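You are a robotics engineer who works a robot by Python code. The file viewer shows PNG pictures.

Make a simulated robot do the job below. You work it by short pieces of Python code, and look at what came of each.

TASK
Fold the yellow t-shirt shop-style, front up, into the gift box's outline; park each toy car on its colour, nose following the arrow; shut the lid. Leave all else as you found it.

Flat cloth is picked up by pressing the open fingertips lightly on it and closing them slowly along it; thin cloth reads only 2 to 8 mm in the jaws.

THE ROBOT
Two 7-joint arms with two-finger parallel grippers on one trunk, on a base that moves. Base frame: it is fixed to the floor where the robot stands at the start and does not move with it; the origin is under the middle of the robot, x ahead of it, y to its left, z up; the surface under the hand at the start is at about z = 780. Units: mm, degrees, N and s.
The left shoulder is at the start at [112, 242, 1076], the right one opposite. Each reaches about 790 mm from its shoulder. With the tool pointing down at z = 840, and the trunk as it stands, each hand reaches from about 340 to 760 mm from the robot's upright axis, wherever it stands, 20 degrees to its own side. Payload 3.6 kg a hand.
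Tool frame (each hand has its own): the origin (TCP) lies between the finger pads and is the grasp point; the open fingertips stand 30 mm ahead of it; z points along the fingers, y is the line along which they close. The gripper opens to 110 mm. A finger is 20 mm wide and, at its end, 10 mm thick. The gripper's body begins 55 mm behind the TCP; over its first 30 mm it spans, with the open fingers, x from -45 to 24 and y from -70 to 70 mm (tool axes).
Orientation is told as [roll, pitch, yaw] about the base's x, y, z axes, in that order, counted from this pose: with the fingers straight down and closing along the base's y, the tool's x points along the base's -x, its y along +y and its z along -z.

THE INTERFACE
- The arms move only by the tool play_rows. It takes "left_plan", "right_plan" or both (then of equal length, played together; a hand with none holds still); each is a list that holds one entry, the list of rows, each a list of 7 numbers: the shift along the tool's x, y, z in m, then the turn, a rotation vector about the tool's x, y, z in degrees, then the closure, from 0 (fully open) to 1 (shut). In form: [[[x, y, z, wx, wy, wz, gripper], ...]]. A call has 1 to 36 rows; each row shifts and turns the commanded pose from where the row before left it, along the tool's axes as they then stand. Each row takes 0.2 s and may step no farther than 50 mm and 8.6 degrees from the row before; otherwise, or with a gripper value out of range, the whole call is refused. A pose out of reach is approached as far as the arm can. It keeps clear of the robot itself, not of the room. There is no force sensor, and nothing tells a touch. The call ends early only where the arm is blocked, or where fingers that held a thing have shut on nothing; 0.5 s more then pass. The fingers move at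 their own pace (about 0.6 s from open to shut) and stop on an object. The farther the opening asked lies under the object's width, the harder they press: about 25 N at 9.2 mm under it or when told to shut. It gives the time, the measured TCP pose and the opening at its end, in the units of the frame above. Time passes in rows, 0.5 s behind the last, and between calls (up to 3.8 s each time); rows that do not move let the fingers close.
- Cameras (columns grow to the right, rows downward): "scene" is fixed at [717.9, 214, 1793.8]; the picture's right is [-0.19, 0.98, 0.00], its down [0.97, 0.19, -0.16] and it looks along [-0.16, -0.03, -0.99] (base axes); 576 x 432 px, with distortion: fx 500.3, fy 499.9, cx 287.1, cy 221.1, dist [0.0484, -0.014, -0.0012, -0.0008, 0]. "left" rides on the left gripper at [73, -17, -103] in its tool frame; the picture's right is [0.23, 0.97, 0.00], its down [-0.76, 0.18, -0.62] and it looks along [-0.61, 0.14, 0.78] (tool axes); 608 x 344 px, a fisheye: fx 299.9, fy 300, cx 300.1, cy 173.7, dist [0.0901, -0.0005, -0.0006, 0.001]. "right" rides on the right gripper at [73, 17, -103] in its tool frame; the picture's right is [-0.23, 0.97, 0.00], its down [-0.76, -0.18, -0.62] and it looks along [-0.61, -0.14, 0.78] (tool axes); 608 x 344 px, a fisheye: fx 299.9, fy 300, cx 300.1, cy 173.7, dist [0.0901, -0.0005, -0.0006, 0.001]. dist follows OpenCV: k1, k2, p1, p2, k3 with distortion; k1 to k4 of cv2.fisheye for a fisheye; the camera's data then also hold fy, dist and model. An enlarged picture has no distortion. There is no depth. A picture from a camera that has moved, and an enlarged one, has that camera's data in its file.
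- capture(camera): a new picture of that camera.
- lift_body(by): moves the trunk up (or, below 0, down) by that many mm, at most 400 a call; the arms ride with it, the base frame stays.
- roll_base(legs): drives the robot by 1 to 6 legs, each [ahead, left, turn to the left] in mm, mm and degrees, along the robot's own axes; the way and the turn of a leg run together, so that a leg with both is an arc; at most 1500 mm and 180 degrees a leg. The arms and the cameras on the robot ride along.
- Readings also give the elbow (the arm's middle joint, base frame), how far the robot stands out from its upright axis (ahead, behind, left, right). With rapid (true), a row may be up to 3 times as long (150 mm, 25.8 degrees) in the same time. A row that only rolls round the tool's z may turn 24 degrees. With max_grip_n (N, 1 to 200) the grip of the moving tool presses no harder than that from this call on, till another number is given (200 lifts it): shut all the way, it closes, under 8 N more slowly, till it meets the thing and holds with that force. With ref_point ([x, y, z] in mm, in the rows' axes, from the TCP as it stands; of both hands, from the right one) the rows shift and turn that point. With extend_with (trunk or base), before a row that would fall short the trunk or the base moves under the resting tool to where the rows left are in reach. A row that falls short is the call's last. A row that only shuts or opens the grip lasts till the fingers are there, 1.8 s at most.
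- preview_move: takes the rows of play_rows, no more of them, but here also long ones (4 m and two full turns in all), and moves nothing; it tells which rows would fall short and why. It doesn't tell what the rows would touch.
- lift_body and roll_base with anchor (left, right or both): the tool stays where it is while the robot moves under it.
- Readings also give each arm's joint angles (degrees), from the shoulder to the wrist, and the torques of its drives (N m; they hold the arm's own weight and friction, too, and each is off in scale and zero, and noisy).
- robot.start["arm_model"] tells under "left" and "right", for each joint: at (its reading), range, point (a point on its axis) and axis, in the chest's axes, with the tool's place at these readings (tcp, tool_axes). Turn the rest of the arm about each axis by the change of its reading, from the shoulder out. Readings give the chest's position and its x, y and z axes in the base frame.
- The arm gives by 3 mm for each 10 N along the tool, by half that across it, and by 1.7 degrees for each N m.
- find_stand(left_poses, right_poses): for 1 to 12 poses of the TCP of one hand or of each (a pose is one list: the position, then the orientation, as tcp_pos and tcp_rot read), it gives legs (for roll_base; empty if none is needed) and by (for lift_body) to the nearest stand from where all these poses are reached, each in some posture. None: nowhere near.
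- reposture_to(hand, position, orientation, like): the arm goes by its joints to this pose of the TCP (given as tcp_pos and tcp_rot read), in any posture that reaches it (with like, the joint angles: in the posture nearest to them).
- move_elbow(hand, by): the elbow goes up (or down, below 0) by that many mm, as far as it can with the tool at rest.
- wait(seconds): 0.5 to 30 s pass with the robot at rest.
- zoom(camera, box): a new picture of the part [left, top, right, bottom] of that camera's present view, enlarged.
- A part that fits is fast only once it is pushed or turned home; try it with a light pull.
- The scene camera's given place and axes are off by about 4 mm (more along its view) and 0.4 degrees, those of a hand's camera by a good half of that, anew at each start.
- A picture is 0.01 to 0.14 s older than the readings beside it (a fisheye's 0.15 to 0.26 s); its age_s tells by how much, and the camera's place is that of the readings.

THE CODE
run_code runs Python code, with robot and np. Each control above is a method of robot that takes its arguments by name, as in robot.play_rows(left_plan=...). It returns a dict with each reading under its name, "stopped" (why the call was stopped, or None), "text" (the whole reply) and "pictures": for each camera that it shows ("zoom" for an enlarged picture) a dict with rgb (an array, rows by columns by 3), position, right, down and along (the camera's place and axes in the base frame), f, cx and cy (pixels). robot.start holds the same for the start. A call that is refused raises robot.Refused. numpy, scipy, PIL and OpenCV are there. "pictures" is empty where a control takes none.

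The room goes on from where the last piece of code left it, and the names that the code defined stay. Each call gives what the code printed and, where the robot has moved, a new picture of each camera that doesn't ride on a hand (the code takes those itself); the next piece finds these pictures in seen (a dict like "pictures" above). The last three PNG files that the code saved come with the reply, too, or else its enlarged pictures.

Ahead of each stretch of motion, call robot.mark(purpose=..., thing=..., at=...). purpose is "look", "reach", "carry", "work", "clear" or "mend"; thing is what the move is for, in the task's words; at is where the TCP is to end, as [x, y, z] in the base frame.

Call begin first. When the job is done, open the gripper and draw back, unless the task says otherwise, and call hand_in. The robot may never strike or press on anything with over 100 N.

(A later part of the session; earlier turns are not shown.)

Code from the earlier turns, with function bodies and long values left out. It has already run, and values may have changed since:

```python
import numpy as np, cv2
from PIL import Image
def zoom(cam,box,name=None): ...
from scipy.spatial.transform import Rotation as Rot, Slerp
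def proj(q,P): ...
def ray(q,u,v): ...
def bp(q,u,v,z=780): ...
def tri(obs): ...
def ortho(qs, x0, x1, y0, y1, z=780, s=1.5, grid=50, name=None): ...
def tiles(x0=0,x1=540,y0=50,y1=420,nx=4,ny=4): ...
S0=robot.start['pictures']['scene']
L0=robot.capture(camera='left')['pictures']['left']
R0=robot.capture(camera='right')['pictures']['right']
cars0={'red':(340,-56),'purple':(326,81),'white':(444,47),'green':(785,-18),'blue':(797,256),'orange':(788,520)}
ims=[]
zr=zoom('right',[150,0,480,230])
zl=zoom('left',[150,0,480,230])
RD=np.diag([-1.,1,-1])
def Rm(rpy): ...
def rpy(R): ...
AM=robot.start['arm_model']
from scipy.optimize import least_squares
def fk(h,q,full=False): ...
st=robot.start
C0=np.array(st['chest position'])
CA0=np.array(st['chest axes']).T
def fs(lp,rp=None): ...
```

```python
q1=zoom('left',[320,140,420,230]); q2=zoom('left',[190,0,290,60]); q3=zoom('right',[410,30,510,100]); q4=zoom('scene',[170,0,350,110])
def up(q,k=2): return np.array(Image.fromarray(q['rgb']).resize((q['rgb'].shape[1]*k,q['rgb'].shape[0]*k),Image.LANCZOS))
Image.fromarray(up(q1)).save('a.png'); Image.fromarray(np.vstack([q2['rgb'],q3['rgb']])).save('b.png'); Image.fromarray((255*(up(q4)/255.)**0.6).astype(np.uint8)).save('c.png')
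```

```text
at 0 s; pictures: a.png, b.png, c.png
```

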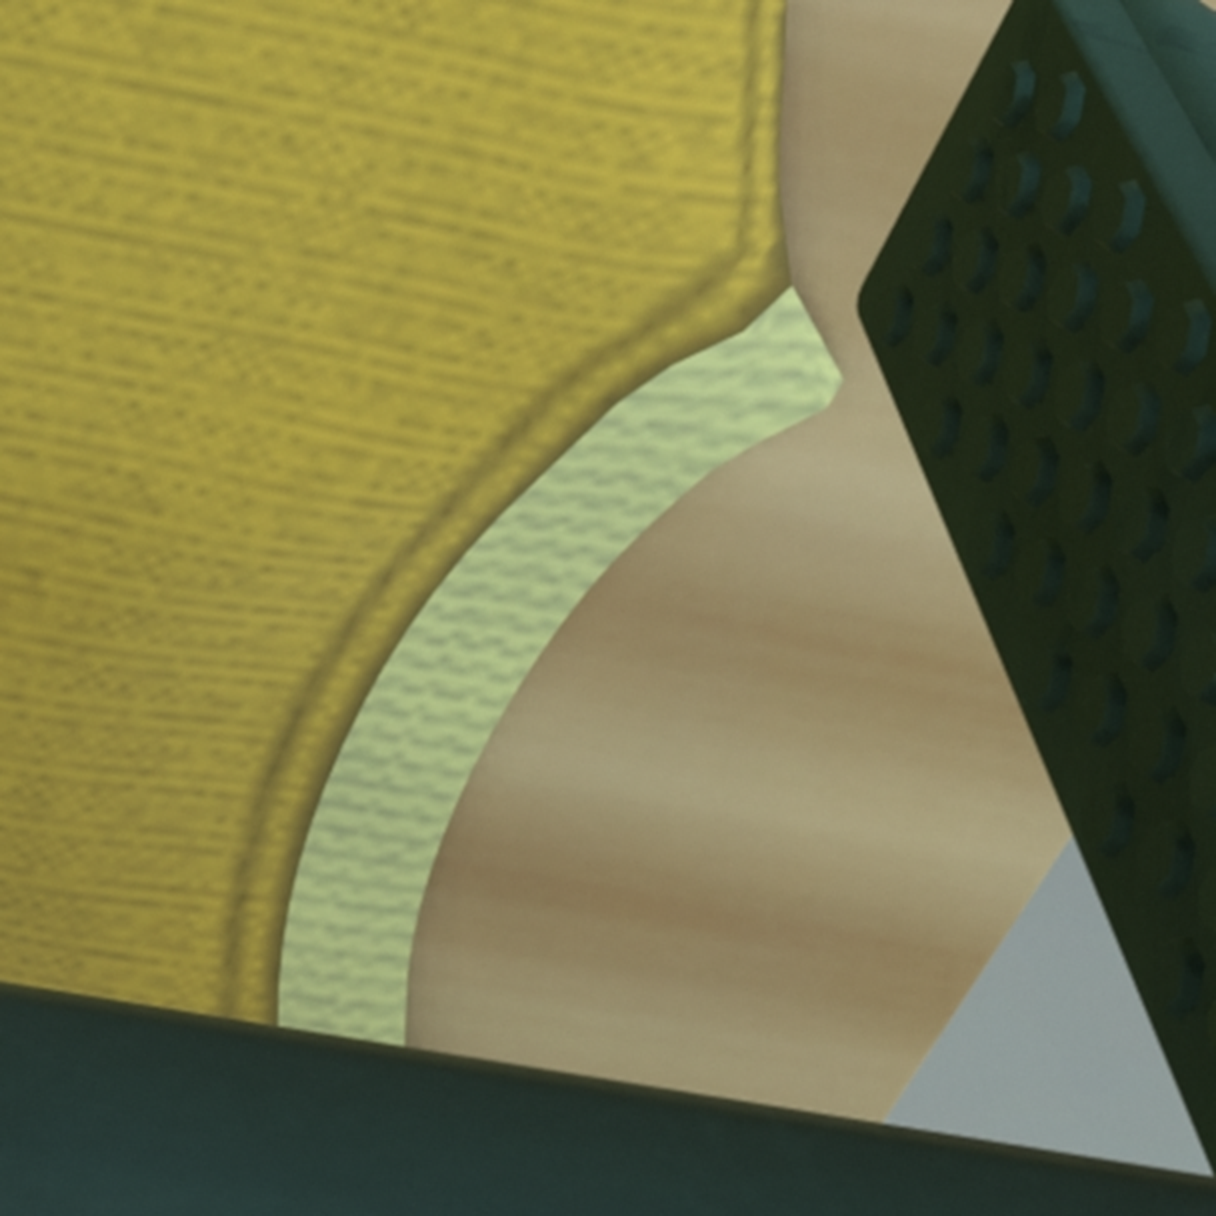

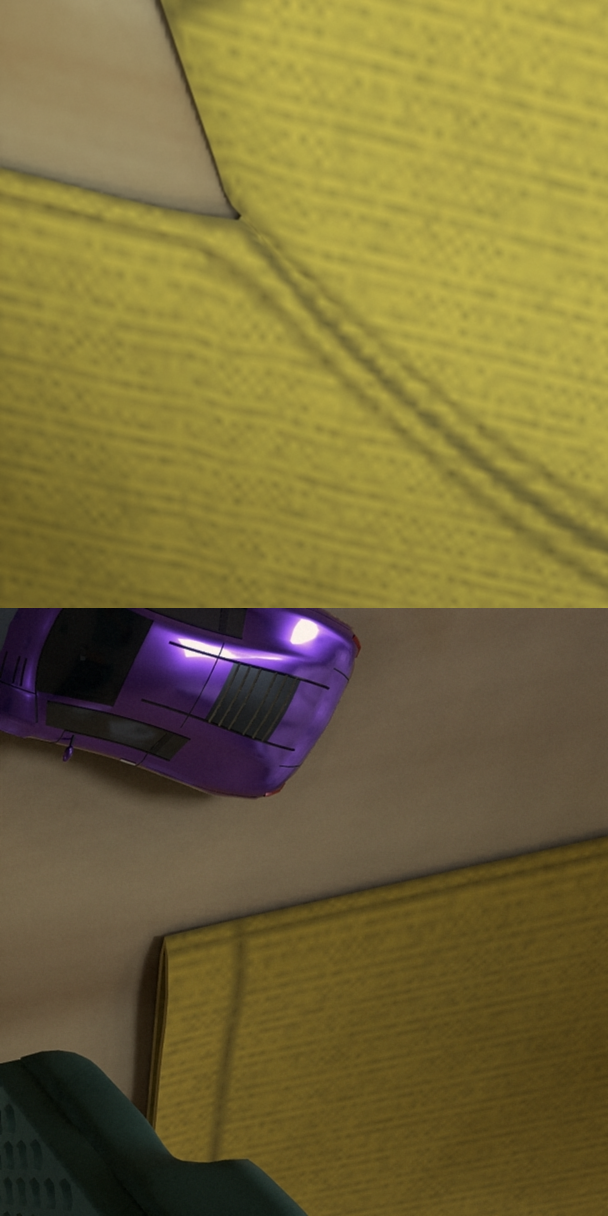

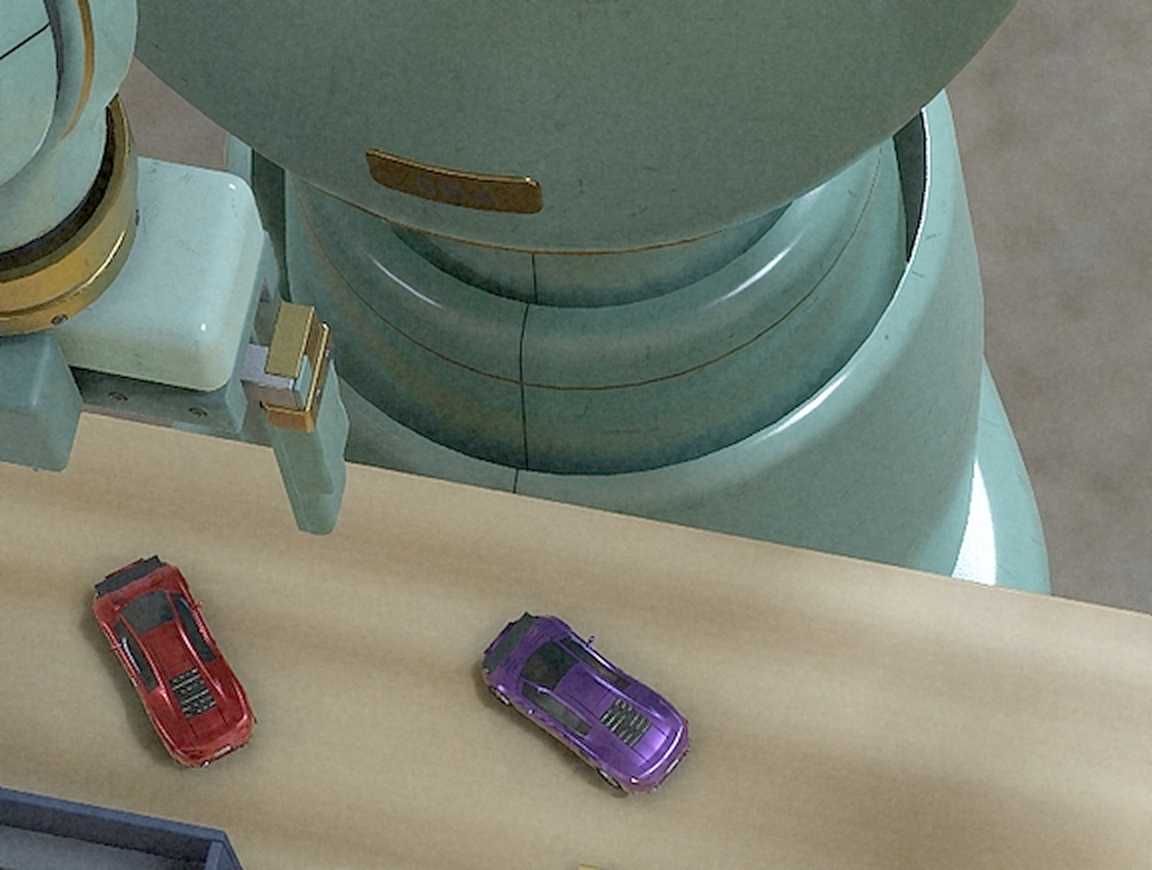

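```python
from scipy.interpolate import PchipInterpolator
STATE={}; CMD={}
def upd(r,sync=()):
    STATE.update({k:v for k,v in r.items() if k not in('pictures','text')})
    for h in sync:
        g=CMD[h][2] if h in CMD else 0.
        CMD[h]=(np.array(STATE[h+'_tcp_pos'],float),Rm(STATE[h+'_tcp_rot']),g)
upd(robot.start,('left','right'))
def show(r=None):
    s=STATE
    if r is not None and r.get('stopped'): print('STOPPED',r['stopped'])
    for h in('left','right'):
        print(h,s[h+'_tcp_pos'],s[h+'_tcp_rot'],'w',s[h+'_width'],'err',np.round(np.array(s[h+'_tcp_pos'])-CMD[h][0],1),'\n   q',s[h+'_joint angles'],'tq',s[h+'_joint torques'],'el',s[h+'_elbow'])
    print('base',s['robot x, y, heading'],'chest',s['chest position'],'t',s['time'])
def G(w): return float(np.clip(1-w/110.,0,1))
def rows_of(start,poses):
    p,R=start[0],start[1]; out=[]
    for (p1,R1,g) in poses:
        d=R.T@(np.asarray(p1)-p)/1000; w=Rot.from_matrix(R.T@R1).as_rotvec(degrees=True)
        out.append([float(x) for x in d]+[float(x) for x in w]+[float(g)]); p,R=np.asarray(p1,float),R1
    return out
def dense(start,wps,M=400):
    # smooth path through way points (p,R,g)
    K=[start]+list(wps)
    P=np.array([k[0] for k in K],float); Rs=Rot.from_matrix(np.array([k[1] for k in K])); Gs=np.array([k[2] for k in K])
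    d=np.linalg.norm(np.diff(P,axis=0),axis=1); a=np.degrees((Rs[:-1].inv()*Rs[1:]).magnitude())
    s=np.r_[0,np.cumsum(np.maximum(np.maximum(d,a*5),1e-3))]
    u=np.linspace(0,s[-1],M)
    return PchipInterpolator(s,P)(u),Slerp(s,Rs)(np.clip(u,0,s[-1])),np.interp(u,s,Gs)
def cost(D,v,w):
    P,Rs,Gs=D
    c=np.maximum(np.linalg.norm(np.diff(P,axis=0),axis=1)/v,np.degrees((Rs[:-1].inv()*Rs[1:]).magnitude())/w)+1e-7
    return np.r_[0,np.cumsum(c)]
def prof(n):
    v=np.ones(n)
    if n>=4: v[0]=0.5; v[-1]=0.35; v[-2]=0.75
    elif n>=2: v[-1]=0.6
    return v
def nrows(c):
    n=1
    while prof(n).sum()<c[-1]: n+=1
    return n
def sample(D,c,n):
    P,Rs,Gs=D; v=prof(n); t=np.cumsum(v)/v.sum()*c[-1]; i=np.clip(np.interp(t,c,np.arange(len(c))),0,len(c)-1)
    sl=Slerp(np.arange(len(c)),Rs); ix=np.arange(len(c))
    return [(np.array([np.interp(k,ix,P[:,j]) for j in range(3)]),sl(k).as_matrix(),float(np.interp(k,ix,Gs))) for k in i]
def path(v=45,w=8,n=None,starts=None,**H):
    starts=starts or CMD
    D={h:dense(starts[h],H[h]) for h in H}; C={h:cost(D[h],v,w) for h in H}
    n=max([nrows(C[h]) for h in H]+[n or 1])
    return {h:sample(D[h],C[h],n) for h in H}
def cat(*Ps): return {h:sum([p[h] for p in Ps],[]) for h in Ps[0]}
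def last(P): return {h:P[h][-1] for h in P}
def preview(P):
    n=len(next(iter(P.values())))
    if n>36:
        k=int(np.ceil(n/36)); P={h:P[h][::-1][::k][::-1] for h in P}
    r=robot.preview_move(**{h+'_plan':[rows_of(CMD[h],P[h])] for h in P}); print(n,'rows:',r['text']); return r
def play(P,quiet=False,**kw):
    n=len(next(iter(P.values()))); m=int(np.ceil(n/np.ceil(n/36)))
    for i in range(0,n,m):
        Q={h:P[h][i:i+m] for h in P}
        r=robot.play_rows(**{h+'_plan':[rows_of(CMD[h],Q[h])] for h in Q},**kw)
        for h in Q: CMD[h]=Q[h][-1]
        upd(r)
        if r['stopped']:
            print(r['text']); upd(r,list(Q)); break
    if not quiet: show(r)
    return r
def W(x,y,z,r=0,p=0,yw=0,w=110): return (np.array([x,y,z],float),Rm([r,p,yw]),G(w))
def TIP(x,y,z,R,w): return (np.array([x,y,z],float)-30*R[:,2],R,G(w))
def Rx(a): return Rot.from_euler('x',a,degrees=True).as_matrix()
def Ry(a): return Rot.from_euler('y',a,degrees=True).as_matrix()
def Rz(a): return Rot.from_euler('z',a,degrees=True).as_matrix()
def cap(c): return robot.capture(camera=c)['pictures'][c]
# emulate base shift (0,200)
by=200
for yl,yr in((-90,90),(-90,-90)):
    RL=Rm([0,0,yl]); RR=Rm([0,0,yr])
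    P=path(left=[TIP(326,422-by,830,RL,38),TIP(326,422-by,782,RL,38),TIP(466,422-by,890,Ry(10)@RL,0),TIP(581,422-by,795,Ry(25)@RL,0)],
           right=[TIP(408,106-by,830,RR,38),TIP(408,106-by,782,RR,38),TIP(466,106-by,820,Ry(10)@RR,0),TIP(500,106-by,795,Ry(35)@RR,0)])
    r=preview(P); print({k:v for k,v in r.items() if k not in('text','pictures')})
print(Ry(25)@RL[:,2])
```

```text
22 rows: left hand would fall short: row 7, 8, 9, 11, 21, 22 (row 7: joint 4 at its end (1 is at the shoulder); short by 20.0 mm and 8.0 degrees; another posture of the arm reaches the last pose; with extend_with the robot looks for a place from which the rows are in reach)
right hand would fall short: row 10, 11, 12, 13, 14, 16, 17, 18, 19, 20, 21, 22 (row 10: joint 7 at its end (1 is at the shoulder); short by 6.0 mm and 4.0 degrees; another posture of the arm reaches the last pose; with extend_with the robot looks for a place from which the rows are in reach)
{'stopped': None, 'left hand would fall short': 'row 7, 8, 9, 11, 21, 22 (row 7: joint 4 at its end (1 is at the shoulder); short by 20.0 mm and 8.0 degrees; another posture of the arm reaches the last pose; with extend_with the robot looks for a place from which the rows are in reach)', 'right hand would fall short': 'row 10, 11, 12, 13, 14, 16, 17, 18, 19, 20, 21, 22 (row 10: joint 7 at its end (1 is at the shoulder); short by 6.0 mm and 4.0 degrees; another posture of the arm reaches the last pose; with extend_with the robot looks for a place from which the rows are in reach)'}
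22 rows: left hand would fall short: row 7, 8, 9, 11, 21, 22 (row 7: joint 4 at its end (1 is at the shoulder); short by 20.0 mm and 8.0 degrees; another posture of the arm reaches the last pose; with extend_with the robot looks for a place from which the rows are in reach)
{'stopped': None, 'left hand would fall short': 'row 7, 8, 9, 11, 21, 22 (row 7: joint 4 at its end (1 is at the shoulder); short by 20.0 mm and 8.0 degrees; another posture of the arm reaches the last pose; with extend_with the robot looks for a place from which the rows are in reach)'}
[-0.42261826  0.         -0.90630779]
at 0 s; pictures: scene
```

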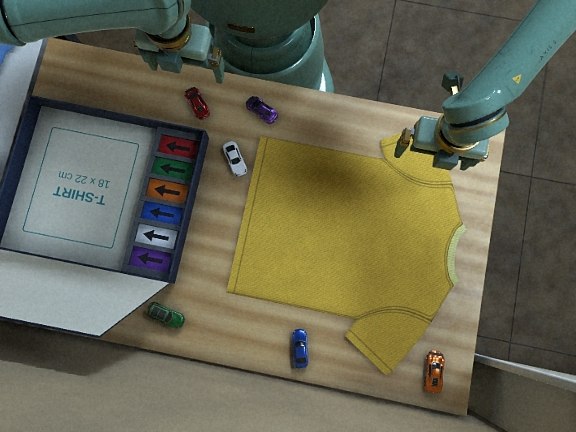

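```python
def ik(h,P,R,q0,chest=None,wq=0.02):
    C,CA=chest if chest is not None else (np.array(STATE['chest position']),np.array(STATE['chest axes']).T)
    Pc=CA.T@(P-C); Rc=CA.T@R; rg=np.array(AM[h]['range']); q0=np.clip(np.array(q0,float),rg[:,0]+1,rg[:,1]-1)
    def f(q):
        p,r=fk(h,q); return np.r_[p-Pc,3*Rot.from_matrix(r@Rc.T).as_rotvec(degrees=True),wq*(q-q0)]
    s=least_squares(f,q0,bounds=(rg[:,0],rg[:,1]),max_nfev=40)
    return s.x,np.linalg.norm(s.fun[:6])
def chest_at(bx,by,hd=0):
    Z=Rz(hd); return (np.array([bx,by,0])+Z@(C0-[3,-2.5,0]),Z@CA0)
for e in (144,140,135,130):
    q=list(AM['left']['at']); q[3]=e; P,R=fk('left',q); print(e,np.linalg.norm(P-190*R[:,2]-AM['left']['point'][1]))
for bx,by in((0,120),(-30,200),(-40,240),(0,300)):
  for yl in(-90,90):
    RL=Rm([0,0,yl]); RR=Rm([0,0,-90]); print('==',bx,by,yl)
    P=path(left=[TIP(326-bx,422-by,830,RL,38),TIP(326-bx,422-by,782,RL,38),TIP(466-bx,422-by,890,Ry(5)@RL,0),TIP(581-bx,422-by,795,Ry(15)@RL,0)],
           right=[TIP(408-bx,106-by,830,RR,38),TIP(408-bx,106-by,782,RR,38),TIP(466-bx,106-by,820,Ry(10)@RR,0),TIP(500-bx,106-by,795,Ry(35)@RR,0)])
    r=preview(P)
```

```text
144 241.96528984623984
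140 261.00126655640247
135 284.3661203224737
130 307.20693589200494
== 0 120 -90
22 rows: left hand would fall short: row 8, 9, 10 (row 8: joint 4 at its end (1 is at the shoulder); short by 7.0 mm and 4.0 degrees; another posture of the arm reaches the last pose; with extend_with the robot looks for a place from which the rows are in reach)
== 0 120 90
22 rows: left hand would fall short: row 8, 9, 10, 11, 21, 22 (row 8: joint 4 at its end (1 is at the shoulder); short by 7.0 mm and 3.0 degrees; another posture of the arm reaches the last pose; with extend_with the robot looks for a place from which the rows are in reach)
== -30 200 -90
22 rows: left hand would fall short: row 20, 21, 22 (row 20: joint 1, 2 at its end (1 is at the shoulder); short by 15.0 mm and 1.0 degrees; another posture of the arm reaches the last pose; with extend_with the robot looks for a place from which the rows are in reach)
== -30 200 90
22 rows: left hand would fall short: row 12, 13, 20, 21, 22 (row 12: joint 2, 4, 7 at its end (1 is at the shoulder); short by 10.0 mm and 6.0 degrees; another posture of the arm reaches the last pose; with extend_with the robot looks for a place from which the rows are in reach)
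== -40 240 -90
22 rows: left hand would fall short: row 19, 20, 21, 22 (row 19: joint 1, 2 at its end (1 is at the shoulder); short by 12.0 mm and 1.0 degrees; another posture of the arm reaches the last pose; with extend_with the robot looks for a place from which the rows are in reach)
== -40 240 90
22 rows: left hand would fall short: row 11, 12, 13, 18, 19, 20, 21, 22 (row 11: joint 2, 7 at its end (1 is at the shoulder); short by 9.0 mm and 5.0 degrees; another posture of the arm reaches the last pose; with extend_with the robot looks for a place from which the rows are in reach)
== 0 300 -90
22 rows: left hand would fall short: row 7, 19, 20, 21, 22 (row 7: joint 4 at its end (1 is at the shoulder); short by 19.0 mm and 5.0 degrees; another posture of the arm reaches the last pose; with extend_with the robot looks for a place from which the rows are in reach)
== 0 300 90
22 rows: left hand would fall short: row 7, 10, 11, 12, 13, 17, 18, 19, 20, 21, 22 (row 7: joint 2, 4 at its end (1 is at the shoulder); short by 10.0 mm and 3.0 degrees; another posture of the arm reaches the last pose; with extend_with the robot looks for a place from which the rows are in reach)
at 0 s; pictures: scene
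```

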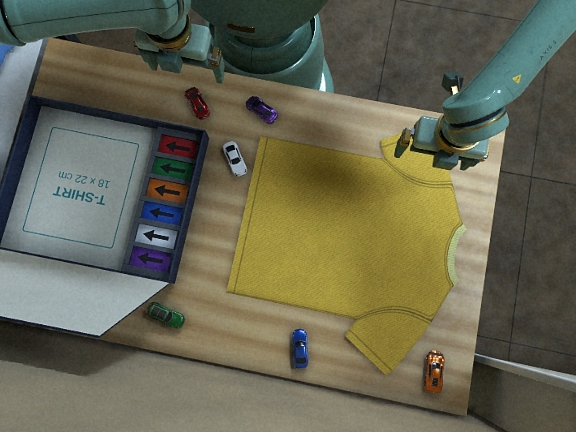

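```python
rng=np.random.default_rng(0)
def sols(h,pose,chest=None,N=40):
    rg=np.array(AM[h]['range']); out=[]
    C,CA=chest if chest is not None else (np.array(STATE['chest position']),np.array(STATE['chest axes']).T)
    for i in range(N):
        q,e=ik(h,pose[0],pose[1],rng.uniform(rg[:,0],rg[:,1]),chest,wq=0.002)
        if e<1:
            el=C+CA@fk(h,q,True)[2][3]; mg=np.min(np.minimum(q-rg[:,0],rg[:,1]-q)[[0,1,2,4,5,6]])
            out.append((mg,q,el))
    out.sort(key=lambda t:-t[0]); return out
ch=chest_at(-25,190)
for nm,h,ps in(('Lgrasp','left',TIP(326,422,830,Rm([0,0,-90]),38)),('Lend','left',TIP(581,422,795,Ry(15)@Rm([0,0,-90]),0)),('Rgrasp','right',TIP(408,106,830,Rm([0,0,-90]),38))):
    print(nm)
    for mg,q,el in sols(h,ps,ch)[:12]: print(round(mg),np.round(q),np.round(el))
```

```text
Lgrasp
39 [  76.   61.  -65.  144.  125. -125.   33.] [ 242.  695. 1003.]
33 [  70.   60.  -58.  144.  128. -131.   36.] [240. 690. 985.]
20 [-46. 123.  51. 144. 112. -83.  15.] [ 257.  685. 1150.]
20 [ -46.  123.   52.  144. -116.   83.  148.] [ 257.  685. 1150.]
15 [ -32.  132.   35.  144. -107.   67.  153.] [ 262.  656. 1207.]
15 [ -51.  121.   57.  144. -118.   87.  146.] [ 256.  690. 1135.]
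14 [ 138.   55. -133.  144. -114.   79.  149.] [ 258.  679. 1165.]
13 [ -30.  134.   32.  144. -105.   63.  154.] [ 263.  648. 1219.]
10 [ -28.  137.   29.  144. -103.   59.  156.] [ 264.  638. 1232.]
8 [  62.   57.  -49.  144. -156.  140.  113.] [237. 682. 961.]
7 [  54.   52.  -40.  144.  145. -157.   54.] [233. 668. 929.]
0 [-22. 147.  21. 144. -95.  45. 158.] [ 266.  597. 1273.]
Lend
38 [ 106.   24. -109.   56. -105.  107.   84.] [ 381.  536. 1074.]
35 [  97.   25.  -88.   56. -129.  121.   79.] [ 376.  542. 1037.]
34 [  92.   25.  -76.   56.  130. -129.  -13.] [ 373.  539. 1015.]
32 [ 109.   23. -115.   56.  -99.  104.   85.] [ 382.  533. 1083.]
32 [ 109.   23. -115.   56.  -99.  104.   85.] [ 382.  533. 1083.]
29 [ 110.   23. -118.   56.  -96.  103.   85.] [ 382.  531. 1088.]
28 [  94.   25.  -82.   56. -136.  125.   77.] [ 375.  541. 1025.]
25 [  86.   23.  -63.   56.  126. -139.   -8.] [370. 531. 993.]
19 [ 107.   24. -112.   56.  145. -106.  -28.] [ 381.  535. 1078.]
14 [  82.   20.  -52.   56.  124. -150.   -2.] [368. 521. 975.]
6 [  79.   18.  -45.   56.  123. -158.    3.] [366. 512. 963.]
1 [ 81. -22.  49.  56.  57. 153.   2.] [363. 338. 971.]
Rgrasp
45 [ 111.   29. -102.  118. -118.   96.  -31.] [ 370. -176. 1101.]
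41 [ 115.   28. -106.  118. -114.   91.  -29.] [ 369. -173. 1118.]
35 [ 101.   30.  -91.  118. -129.  108.  -37.] [ 368. -181. 1056.]
31 [  90.   29.  -79.  118.  123. -123. -141.] [ 363. -177. 1009.]
31 [  90.   29.  -79.  118.  123. -123. -141.] [ 363. -177. 1010.]
27 [  94.   30.  -83.  118. -137.  117.  -42.] [ 365. -179. 1027.]
20 [  89.   29.  -77.  118. -144.  125.  -48.] [ 361. -176. 1003.]
10 [ 126.   24. -118.  118.  121.  -77. -162.] [ 365. -155. 1168.]
10 [  74.   24.  -61.  118.  135. -154. -123.] [ 345. -153.  937.]
9 [  82.   27.  -70.  118. -155.  136.  -56.] [ 355. -168.  973.]
0 [ 148.    5. -144.  118.  137.  -42.  172.] [ 327.  -59. 1274.]
0 [ 148.    5. -144.  118.  137.  -42.  172.] [ 327.  -59. 1274.]
at 0 s; pictures: none, as the robot has not moved
```

```python
robot.mark(purpose='reach',thing='yellow t-shirt, near sleeve and hem corner',at=[326,422,890])
r=robot.roll_base(legs=[[-43,162,0]],anchor='left'); upd(r,('left','right')); show(r)
RL=Rm([0,0,-90]); RR=Rm([0,0,-90])
for mg,q,el in sols('left',TIP(328,422,850,RL,38))[:8]: print(round(mg),np.round(q),np.round(el))
```

```text
left [407.7, 421.8, 931.0] [0.4, -0.3, -0.4] w 110.0 err [0. 0. 0.] 
   q [-17.5, 142.0, 25.3, 122.5, 137.7, -64.0, 66.3] tq [15.36, 5.71, 3.04, -2.13, 0.01, -0.03, 0.06] el [227.0, 587.9, 1276.1]
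right [302.8, 120.5, 965.2] [0.3, 0.2, 0.1] w 110.0 err [0. 0. 0.] 
   q [115.0, 20.9, -82.2, 128.0, -112.8, 113.4, -109.3] tq [11.81, 0.79, 5.79, -1.42, 0.13, 0.06, -0.03] el [365.0, -162.0, 1132.9]
base [-43.4, 164.3, 0.1] chest [50.1, 164.0, 1081.4] t 4.2
39 [  95.   69.  -81.  140.  125. -113.   19.] [ 209.  685. 1057.]
38 [ 120.   68. -109.  140.  121. -100.   12.] [ 210.  684. 1106.]
34 [  76.   66.  -60.  140.  130. -126.   25.] [ 208.  680. 1017.]
33 [  73.   65.  -56.  140.  131. -129.   27.] [ 208.  678. 1009.]
28 [  66.   63.  -48.  140.  135. -136.   32.] [208. 672. 989.]
27 [ -39.  118.   48.  140. -111.   85.  136.] [ 212.  672. 1158.]
25 [  76.   66.  -60.  140. -139.  126.  116.] [ 208.  680. 1017.]
24 [ 133.   65. -123.  140. -115.   92.  134.] [ 211.  679. 1134.]
at 4 s; pictures: scene
```

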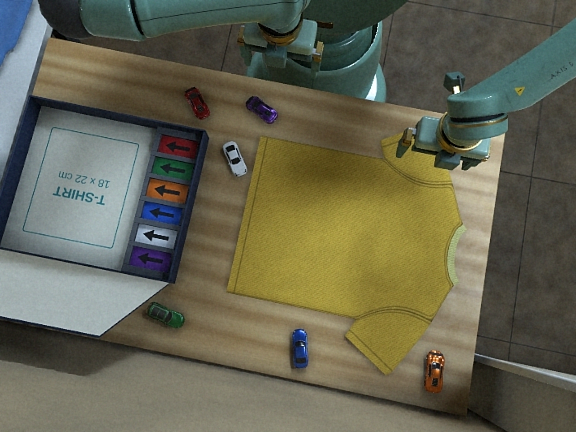

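```python
def jpath(h,q1,n=11):
    q0=np.array(STATE[h+'_joint angles']); C,CA=np.array(STATE['chest position']),np.array(STATE['chest axes']).T
    for t in np.linspace(0,1,n):
        P,R,pts=fk(h,q0+t*(np.array(q1)-q0),True); print(round(t,1),np.round(C+CA@P),np.round(rpy(CA@R)),np.round(C+CA@pts[3]))
pre=TIP(330,422,865,RL,110)
q,e=ik('left',pre[0],pre[1],[100,68,-86,138,124,-110,18]); print(q,e)
jpath('left',q)
```

```text
[ 102.74620702   68.53252528  -85.55309815  139.81949881  128.15617343
 -112.5564814    18.14037845] 0.0012217185110381082
0.0 [407. 422. 932.] [ 0. -0. -0.] [ 227.  588. 1276.]
0.1 [394. 487. 952.] [ 2. -2.  1.] [ 174.  622. 1277.]
0.2 [371. 533. 958.] [ 1. -3.  1.] [ 125.  653. 1261.]
0.3 [346. 557. 950.] [-1. -3. -1.] [  88.  678. 1231.]
0.4 [327. 561. 934.] [-5. -3. -6.] [  65.  697. 1191.]
0.5 [317. 548. 916.] [ -9.  -3. -15.] [  60.  710. 1149.]
0.6 [314. 524. 900.] [-12.  -5. -26.] [  70.  717. 1109.]
0.7 [315. 494. 890.] [-12.  -7. -40.] [  96.  718. 1078.]
0.8 [319. 464. 887.] [ -9.  -8. -56.] [ 131.  712. 1061.]
0.9 [324. 438. 889.] [ -5.  -6. -73.] [ 171.  701. 1059.]
1.0 [330. 422. 895.] [  0.  -0. -90.] [ 210.  685. 1074.]
at 4 s; pictures: none, as the robot has not moved
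```

```python
robot.mark(purpose='reach',thing='yellow t-shirt, near sleeve and hem corner',at=[326,422,835])
r=robot.reposture_to(hand='left',position=[330,422,895],orientation=[0,0,-90],like=[float(x) for x in q]); upd(r,('left',)); show(r)
L1=cap('left')
P=path(left=[TIP(327,422,806,RL,38)],right=[TIP(385,110,860,Rm([0,0,-70]),50),TIP(408.5,107,806,RR,34)])
P2=path(starts=last(P),left=[TIP(326,422,782,RL,38),TIP(466,422,890,Ry(5)@RL,0),TIP(581,422,795,Ry(15)@RL,0)],
           right=[TIP(408,106,782,RR,38),TIP(466,106,820,Ry(10)@RR,0),TIP(500,106,795,Ry(30)@RR,0)])
pv=preview(cat(P,P2))
ortho(L1,270,520,300,560,784,4,grid=10,name='a.png');
```

```text
left [330.3, 422.1, 894.8] [-0.1, -0.1, -90.1] w 110.0 err [0. 0. 0.] 
   q [101.8, 68.4, -84.4, 139.7, 128.6, -113.2, 18.4] tq [11.75, 2.16, 4.08, 0.62, -0.06, 0.14, 0.04] el [209.9, 684.8, 1071.0]
right [302.4, 120.7, 965.5] [0.2, 0.2, 0.1] w 110.0 err [-0.4  0.2  0.3] 
   q [115.1, 20.9, -82.2, 128.0, -112.8, 113.5, -109.3] tq [11.7, 1.0, 5.69, -1.33, 0.09, 0.01, -0.02] el [365.0, -162.0, 1132.9]
base [-43.4, 164.3, 0.1] chest [49.7, 164.1, 1081.3] t 8.0
23 rows: every row is in reach
at 8 s; pictures: scene, a.png
```

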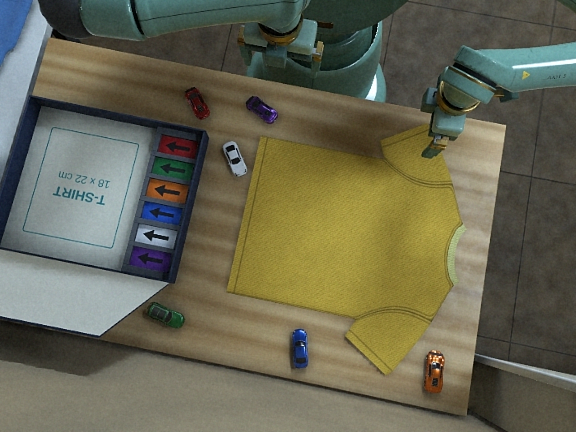

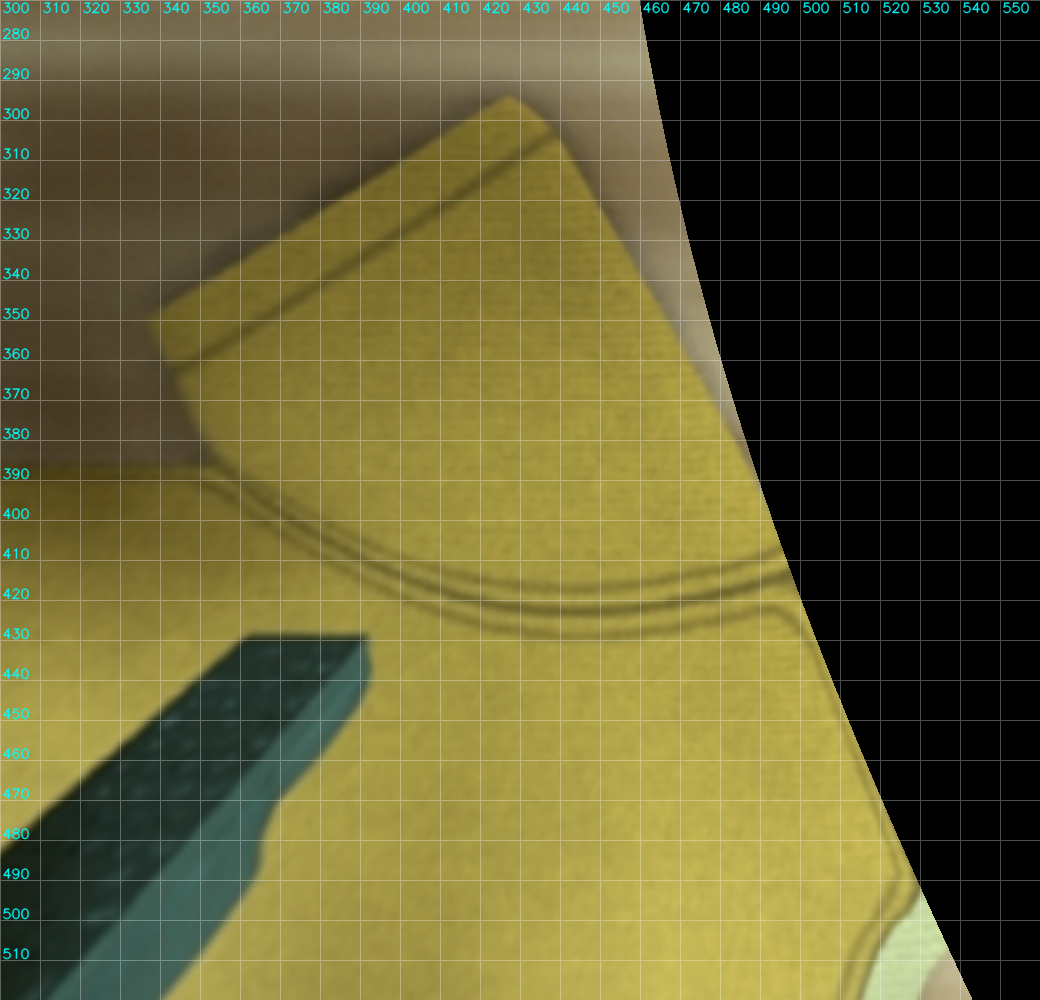

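```python
play(P)
L2=cap('left'); R2=cap('right')
def two(a,b,name='h.png',k=2,gam=0.8):
    im=np.vstack([a['rgb'],b['rgb']]); im=(255*(im/255.)**gam).astype(np.uint8)
    Image.fromarray(im).resize((int(im.shape[1]*k),int(im.shape[0]*k)),Image.LANCZOS).save(name)
two(L2,R2)
a=ortho(L2,280,420,320,480,784,4,grid=10,name='a.png');b=ortho(R2,340,480,20,180,784,4,grid=10,name='b.png');
```

```text
left [327.3, 422.6, 835.3] [-0.1, 0.1, -89.8] w 37.1 err [ 0.3  0.6 -0.7] 
   q [91.0, 68.3, -86.8, 139.5, 112.9, -106.2, 15.1] tq [12.71, 2.61, 3.94, 1.48, 0.06, -0.05, 0.05] el [207.0, 684.9, 1042.9]
right [407.8, 107.0, 836.2] [0.1, -0.1, -90.0] w 33.2 err [-0.7  0.   0.2] 
   q [94.3, 24.1, -87.3, 111.0, -136.6, 112.2, -40.2] tq [14.17, -0.12, 6.52, 1.14, 0.07, 0.02, -0.03] el [360.2, -179.1, 1022.0]
base [-43.4, 164.3, 0.1] chest [49.9, 164.1, 1081.2] t 11.6
at 12 s; pictures: scene, h.png, a.png, b.png
```

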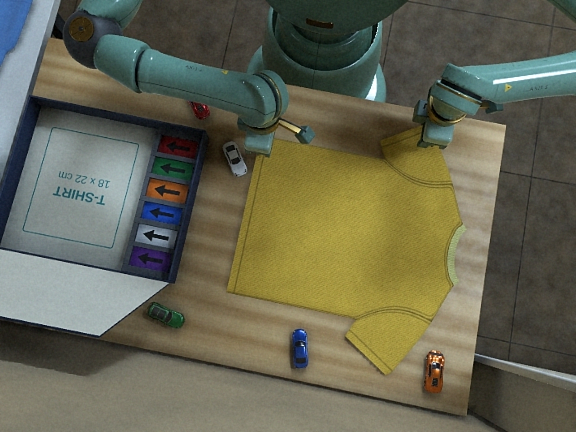

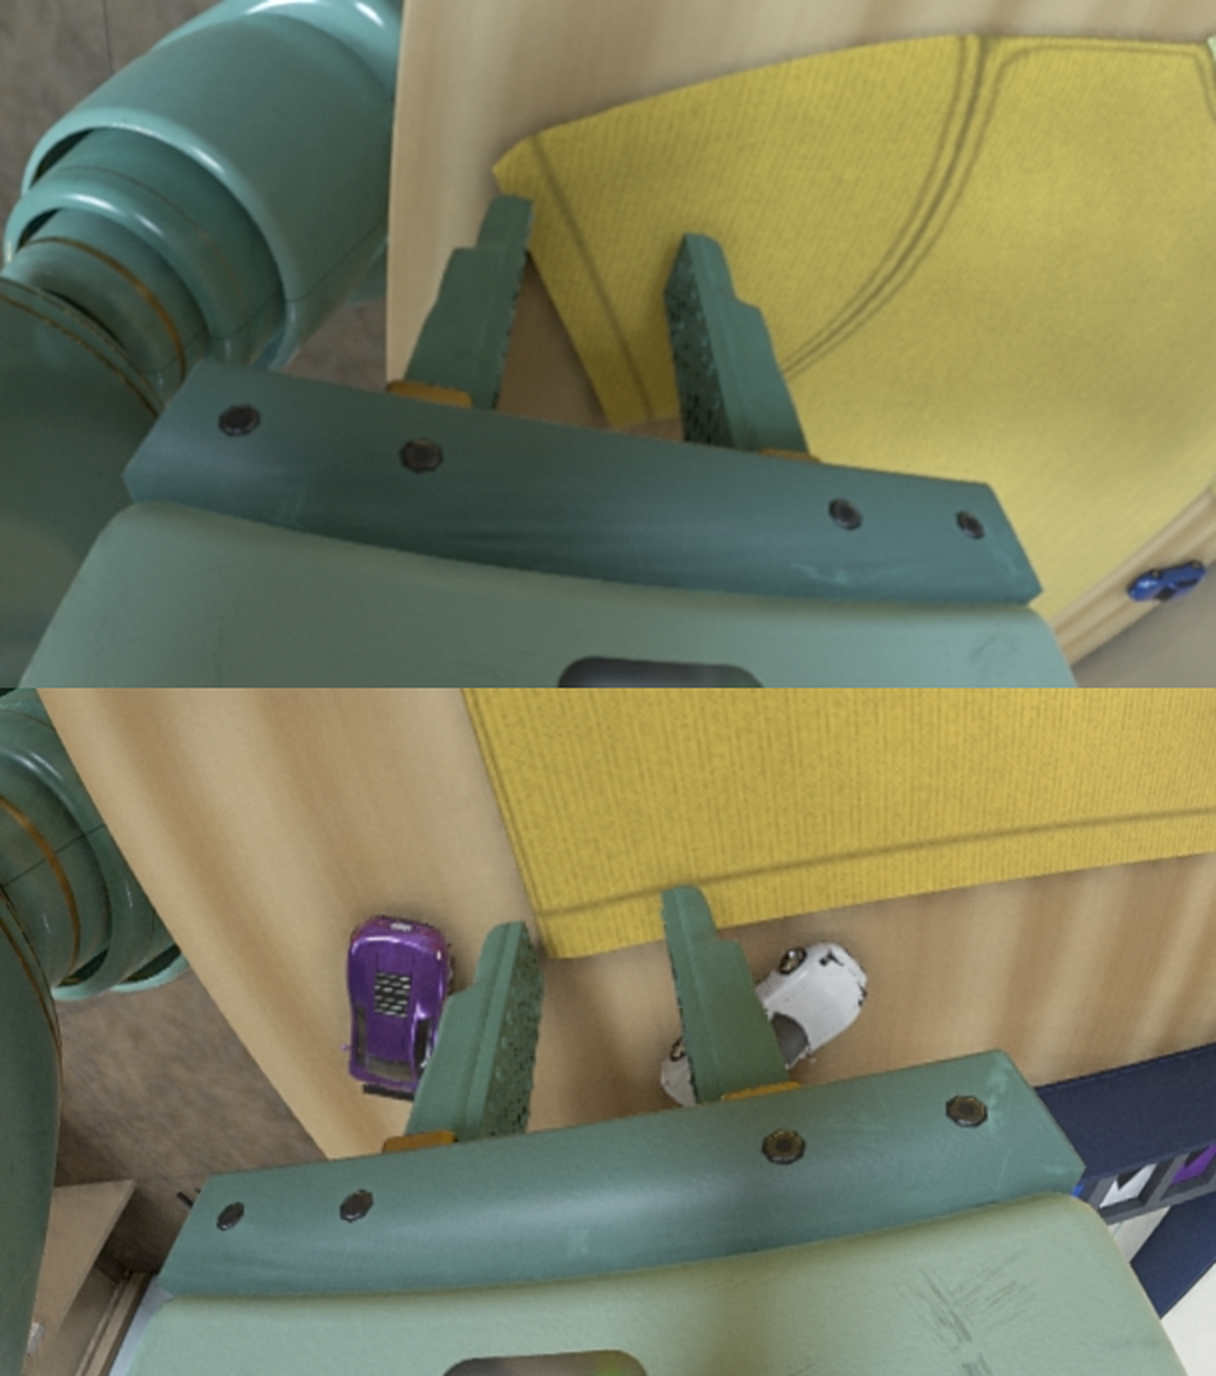

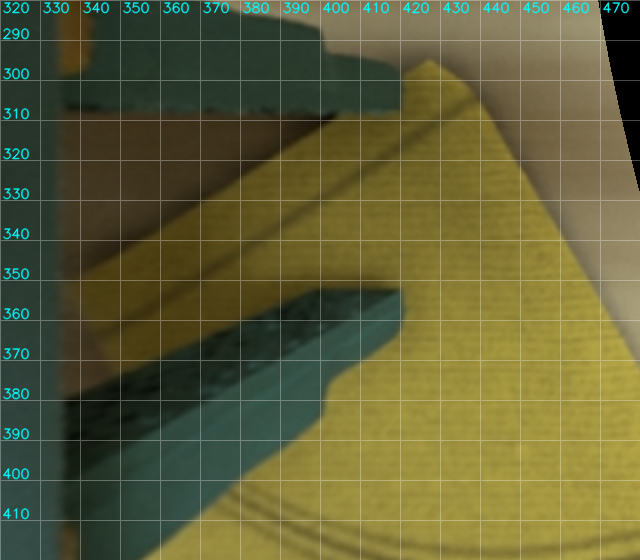

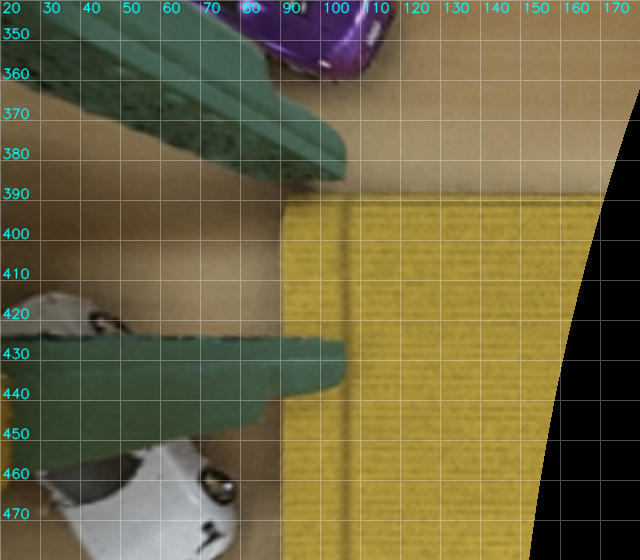

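```python
robot.mark(purpose='reach',thing='yellow t-shirt, near sleeve and hem corner',at=[327,423,810])
P=path(v=9,left=[TIP(327,423,780,RL,38)],right=[TIP(411.5,104,795,RR,34),TIP(411.5,104,780,RR,34)])
play(P)
zl=zoom('left',[200,40,400,180]); zr=zoom('right',[210,40,410,180]); two(zl,zr,k=1.3)
```

```text
left [327.1, 422.2, 813.7] [0.2, 0.0, -89.9] w 37.1 err [ 0.1 -0.8  3.7] 
   q [87.0, 68.0, -87.6, 138.3, 107.1, -103.2, 13.1] tq [7.09, 5.04, 1.43, 1.14, -0.28, -0.14, 0.05] el [206.0, 684.0, 1032.8]
right [411.7, 103.6, 814.9] [0.5, -0.1, -90.0] w 33.2 err [ 0.2 -0.4  4.9] 
   q [92.1, 24.5, -88.8, 109.7, -138.2, 109.5, -40.2] tq [10.54, -0.27, 3.16, 1.08, 0.21, 0.03, 0.02] el [356.8, -180.0, 1010.9]
base [-43.4, 164.3, 0.1] chest [48.7, 163.9, 1081.5] t 12.8
at 13 s; pictures: scene, h.png
```

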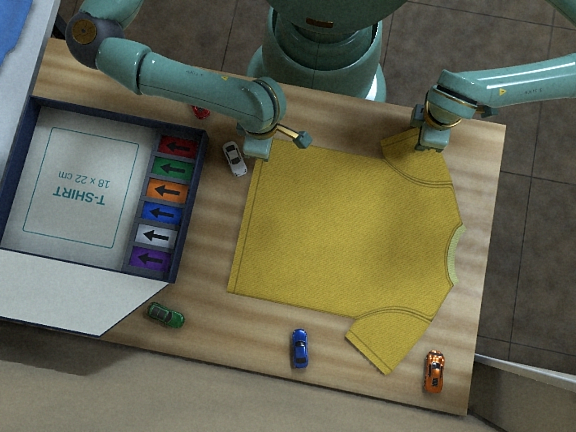

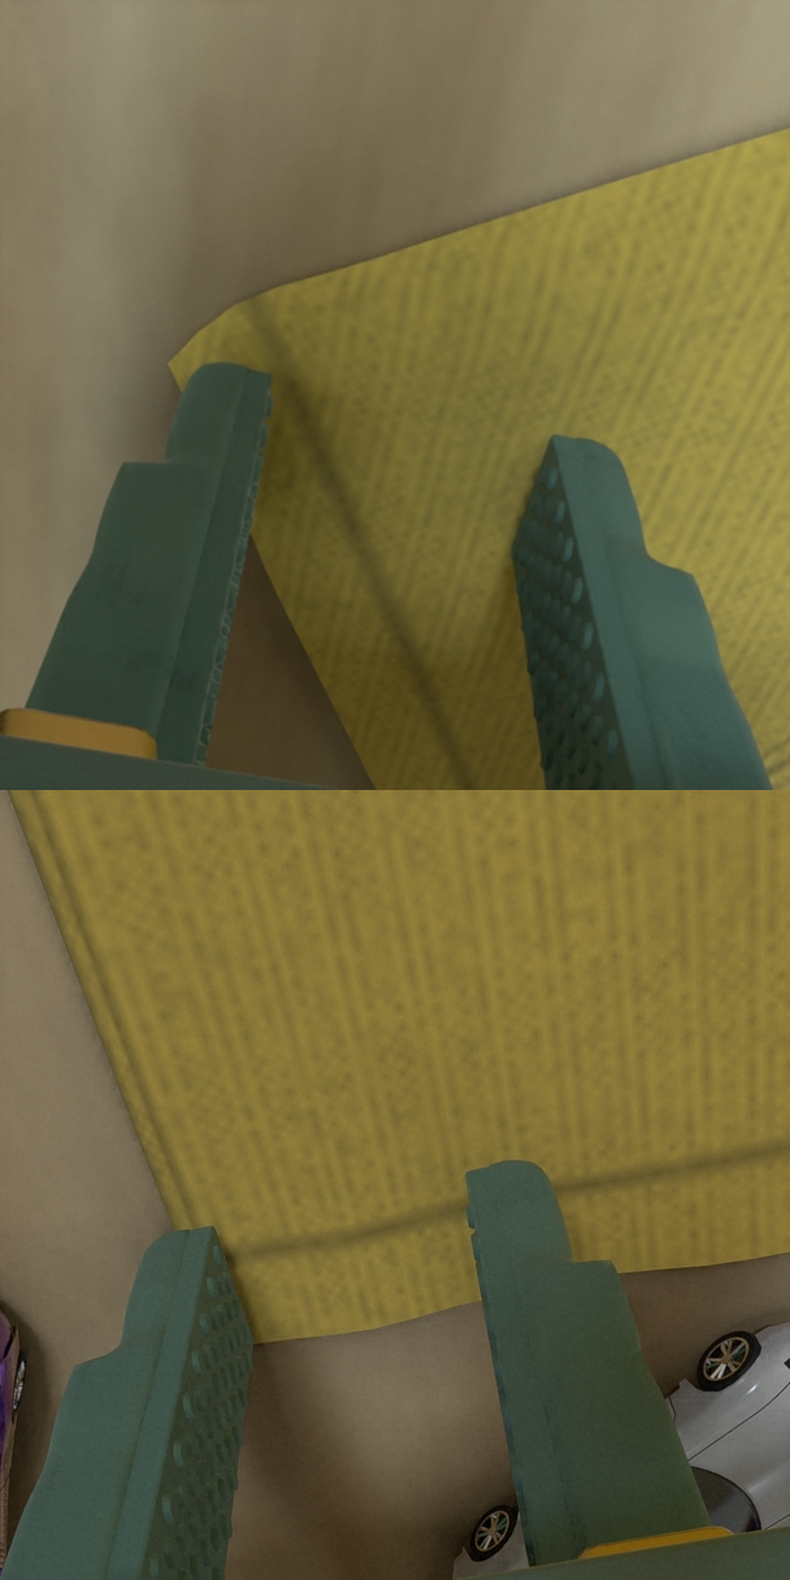

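```python
robot.mark(purpose='work',thing='yellow t-shirt, pinch the near side',at=[343,423,812])
def pinch(c,R,w0,dirv,n=8,w1=6):
    # c: fingertip centre, dirv: direction of the finger that stays put
    out=[]
    for i in range(1,n+1):
        w=w0+(w1-w0)*i/n; p=np.array(c,float)+np.array(dirv,float)*(w0-w)/2
        out.append(TIP(*p,R,w))
    out.append((out[-1][0],R,1.0))
    return out
PL=pinch([327,423,781.5],RL,38,[1,0,0],n=7); PR=pinch([411.5,104,782.5],RR,34,[1,0,0],n=7)
play({'left':PL[:4],'right':PR[:4]})
zl=zoom('left',[200,40,400,180]); zr=zoom('right',[210,40,410,180]); two(zl,zr,k=1.1)
```

```text
left [334.7, 423.1, 813.8] [0.0, 0.0, -89.9] w 19.6 err [-1.4  0.1  2.3] 
   q [87.3, 67.3, -87.3, 136.6, 107.9, -103.4, 12.2] tq [11.01, 3.37, 2.92, 1.18, -0.58, -0.11, 0.12] el [209.0, 682.1, 1033.0]
right [418.0, 104.3, 815.3] [0.2, -0.2, -90.1] w 18.0 err [-1.5  0.3  2.8] 
   q [92.5, 24.0, -88.8, 107.9, -137.5, 109.5, -41.4] tq [12.64, -0.23, 4.84, 0.44, -0.25, -0.25, -0.03] el [358.0, -177.9, 1012.8]
base [-43.4, 164.3, 0.1] chest [48.9, 164.1, 1081.1] t 14.1
at 14 s; pictures: scene, h.png
```

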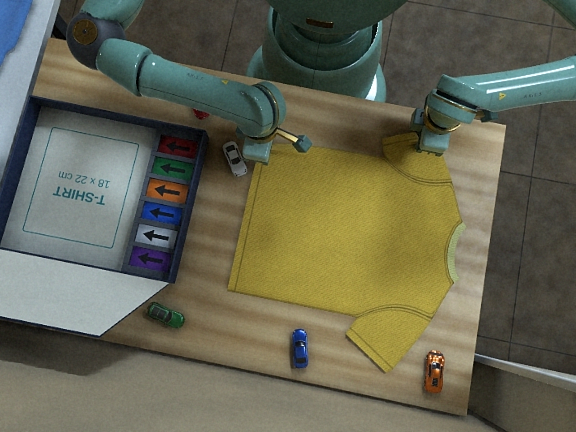

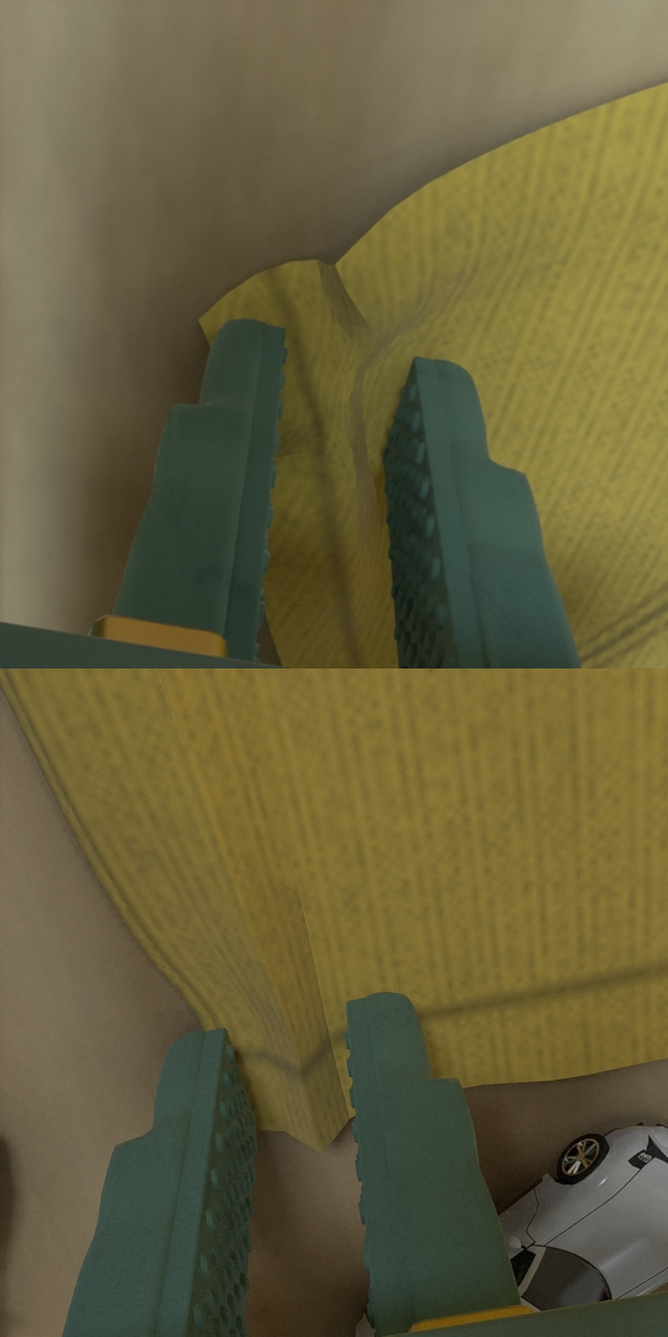

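```python
play({'left':PL[4:],'right':PR[4:]})
zl=zoom('left',[200,40,400,180]); zr=zoom('right',[210,40,410,180]); two(zl,zr,k=1.1)
def top(x0=260,x1=860,y0=30,y1=600,z=784,s=2,name='o.png',grid=50,n=2):
    S=cap('scene'); c=proj(S,np.array([[x0,y0,z],[x0,y1,z],[x1,y0,z],[x1,y1,z]],float))
    a,b=np.clip(c.min(0),0,[576,432]),np.clip(c.max(0),0,[576,432])
    T=tiles(a[0],b[0],a[1],b[1],n,n); ortho([S]+T,x0,x1,y0,y1,z,s,grid,name); return [S]+T
T=top()
```

```text
left [343.1, 422.8, 813.8] [0.0, 0.2, -90.0] w 3.4 err [ 0.1 -0.2  2.3] 
   q [87.7, 66.3, -87.1, 134.9, 108.5, -103.9, 11.7] tq [10.7, 3.8, 2.81, 1.22, -0.33, -0.07, 0.1] el [215.0, 680.0, 1032.0]
right [424.0, 103.7, 815.4] [0.3, -0.2, -90.0] w 6.0 err [-1.5 -0.3  2.9] 
   q [92.7, 24.0, -88.8, 106.8, -137.2, 109.1, -42.3] tq [12.4, 0.48, 4.88, 0.44, -0.28, -0.2, -0.01] el [358.9, -178.0, 1013.9]
base [-43.4, 164.3, 0.1] chest [49.1, 164.1, 1081.1] t 20.1
at 20 s; pictures: scene, h.png, o.png
```

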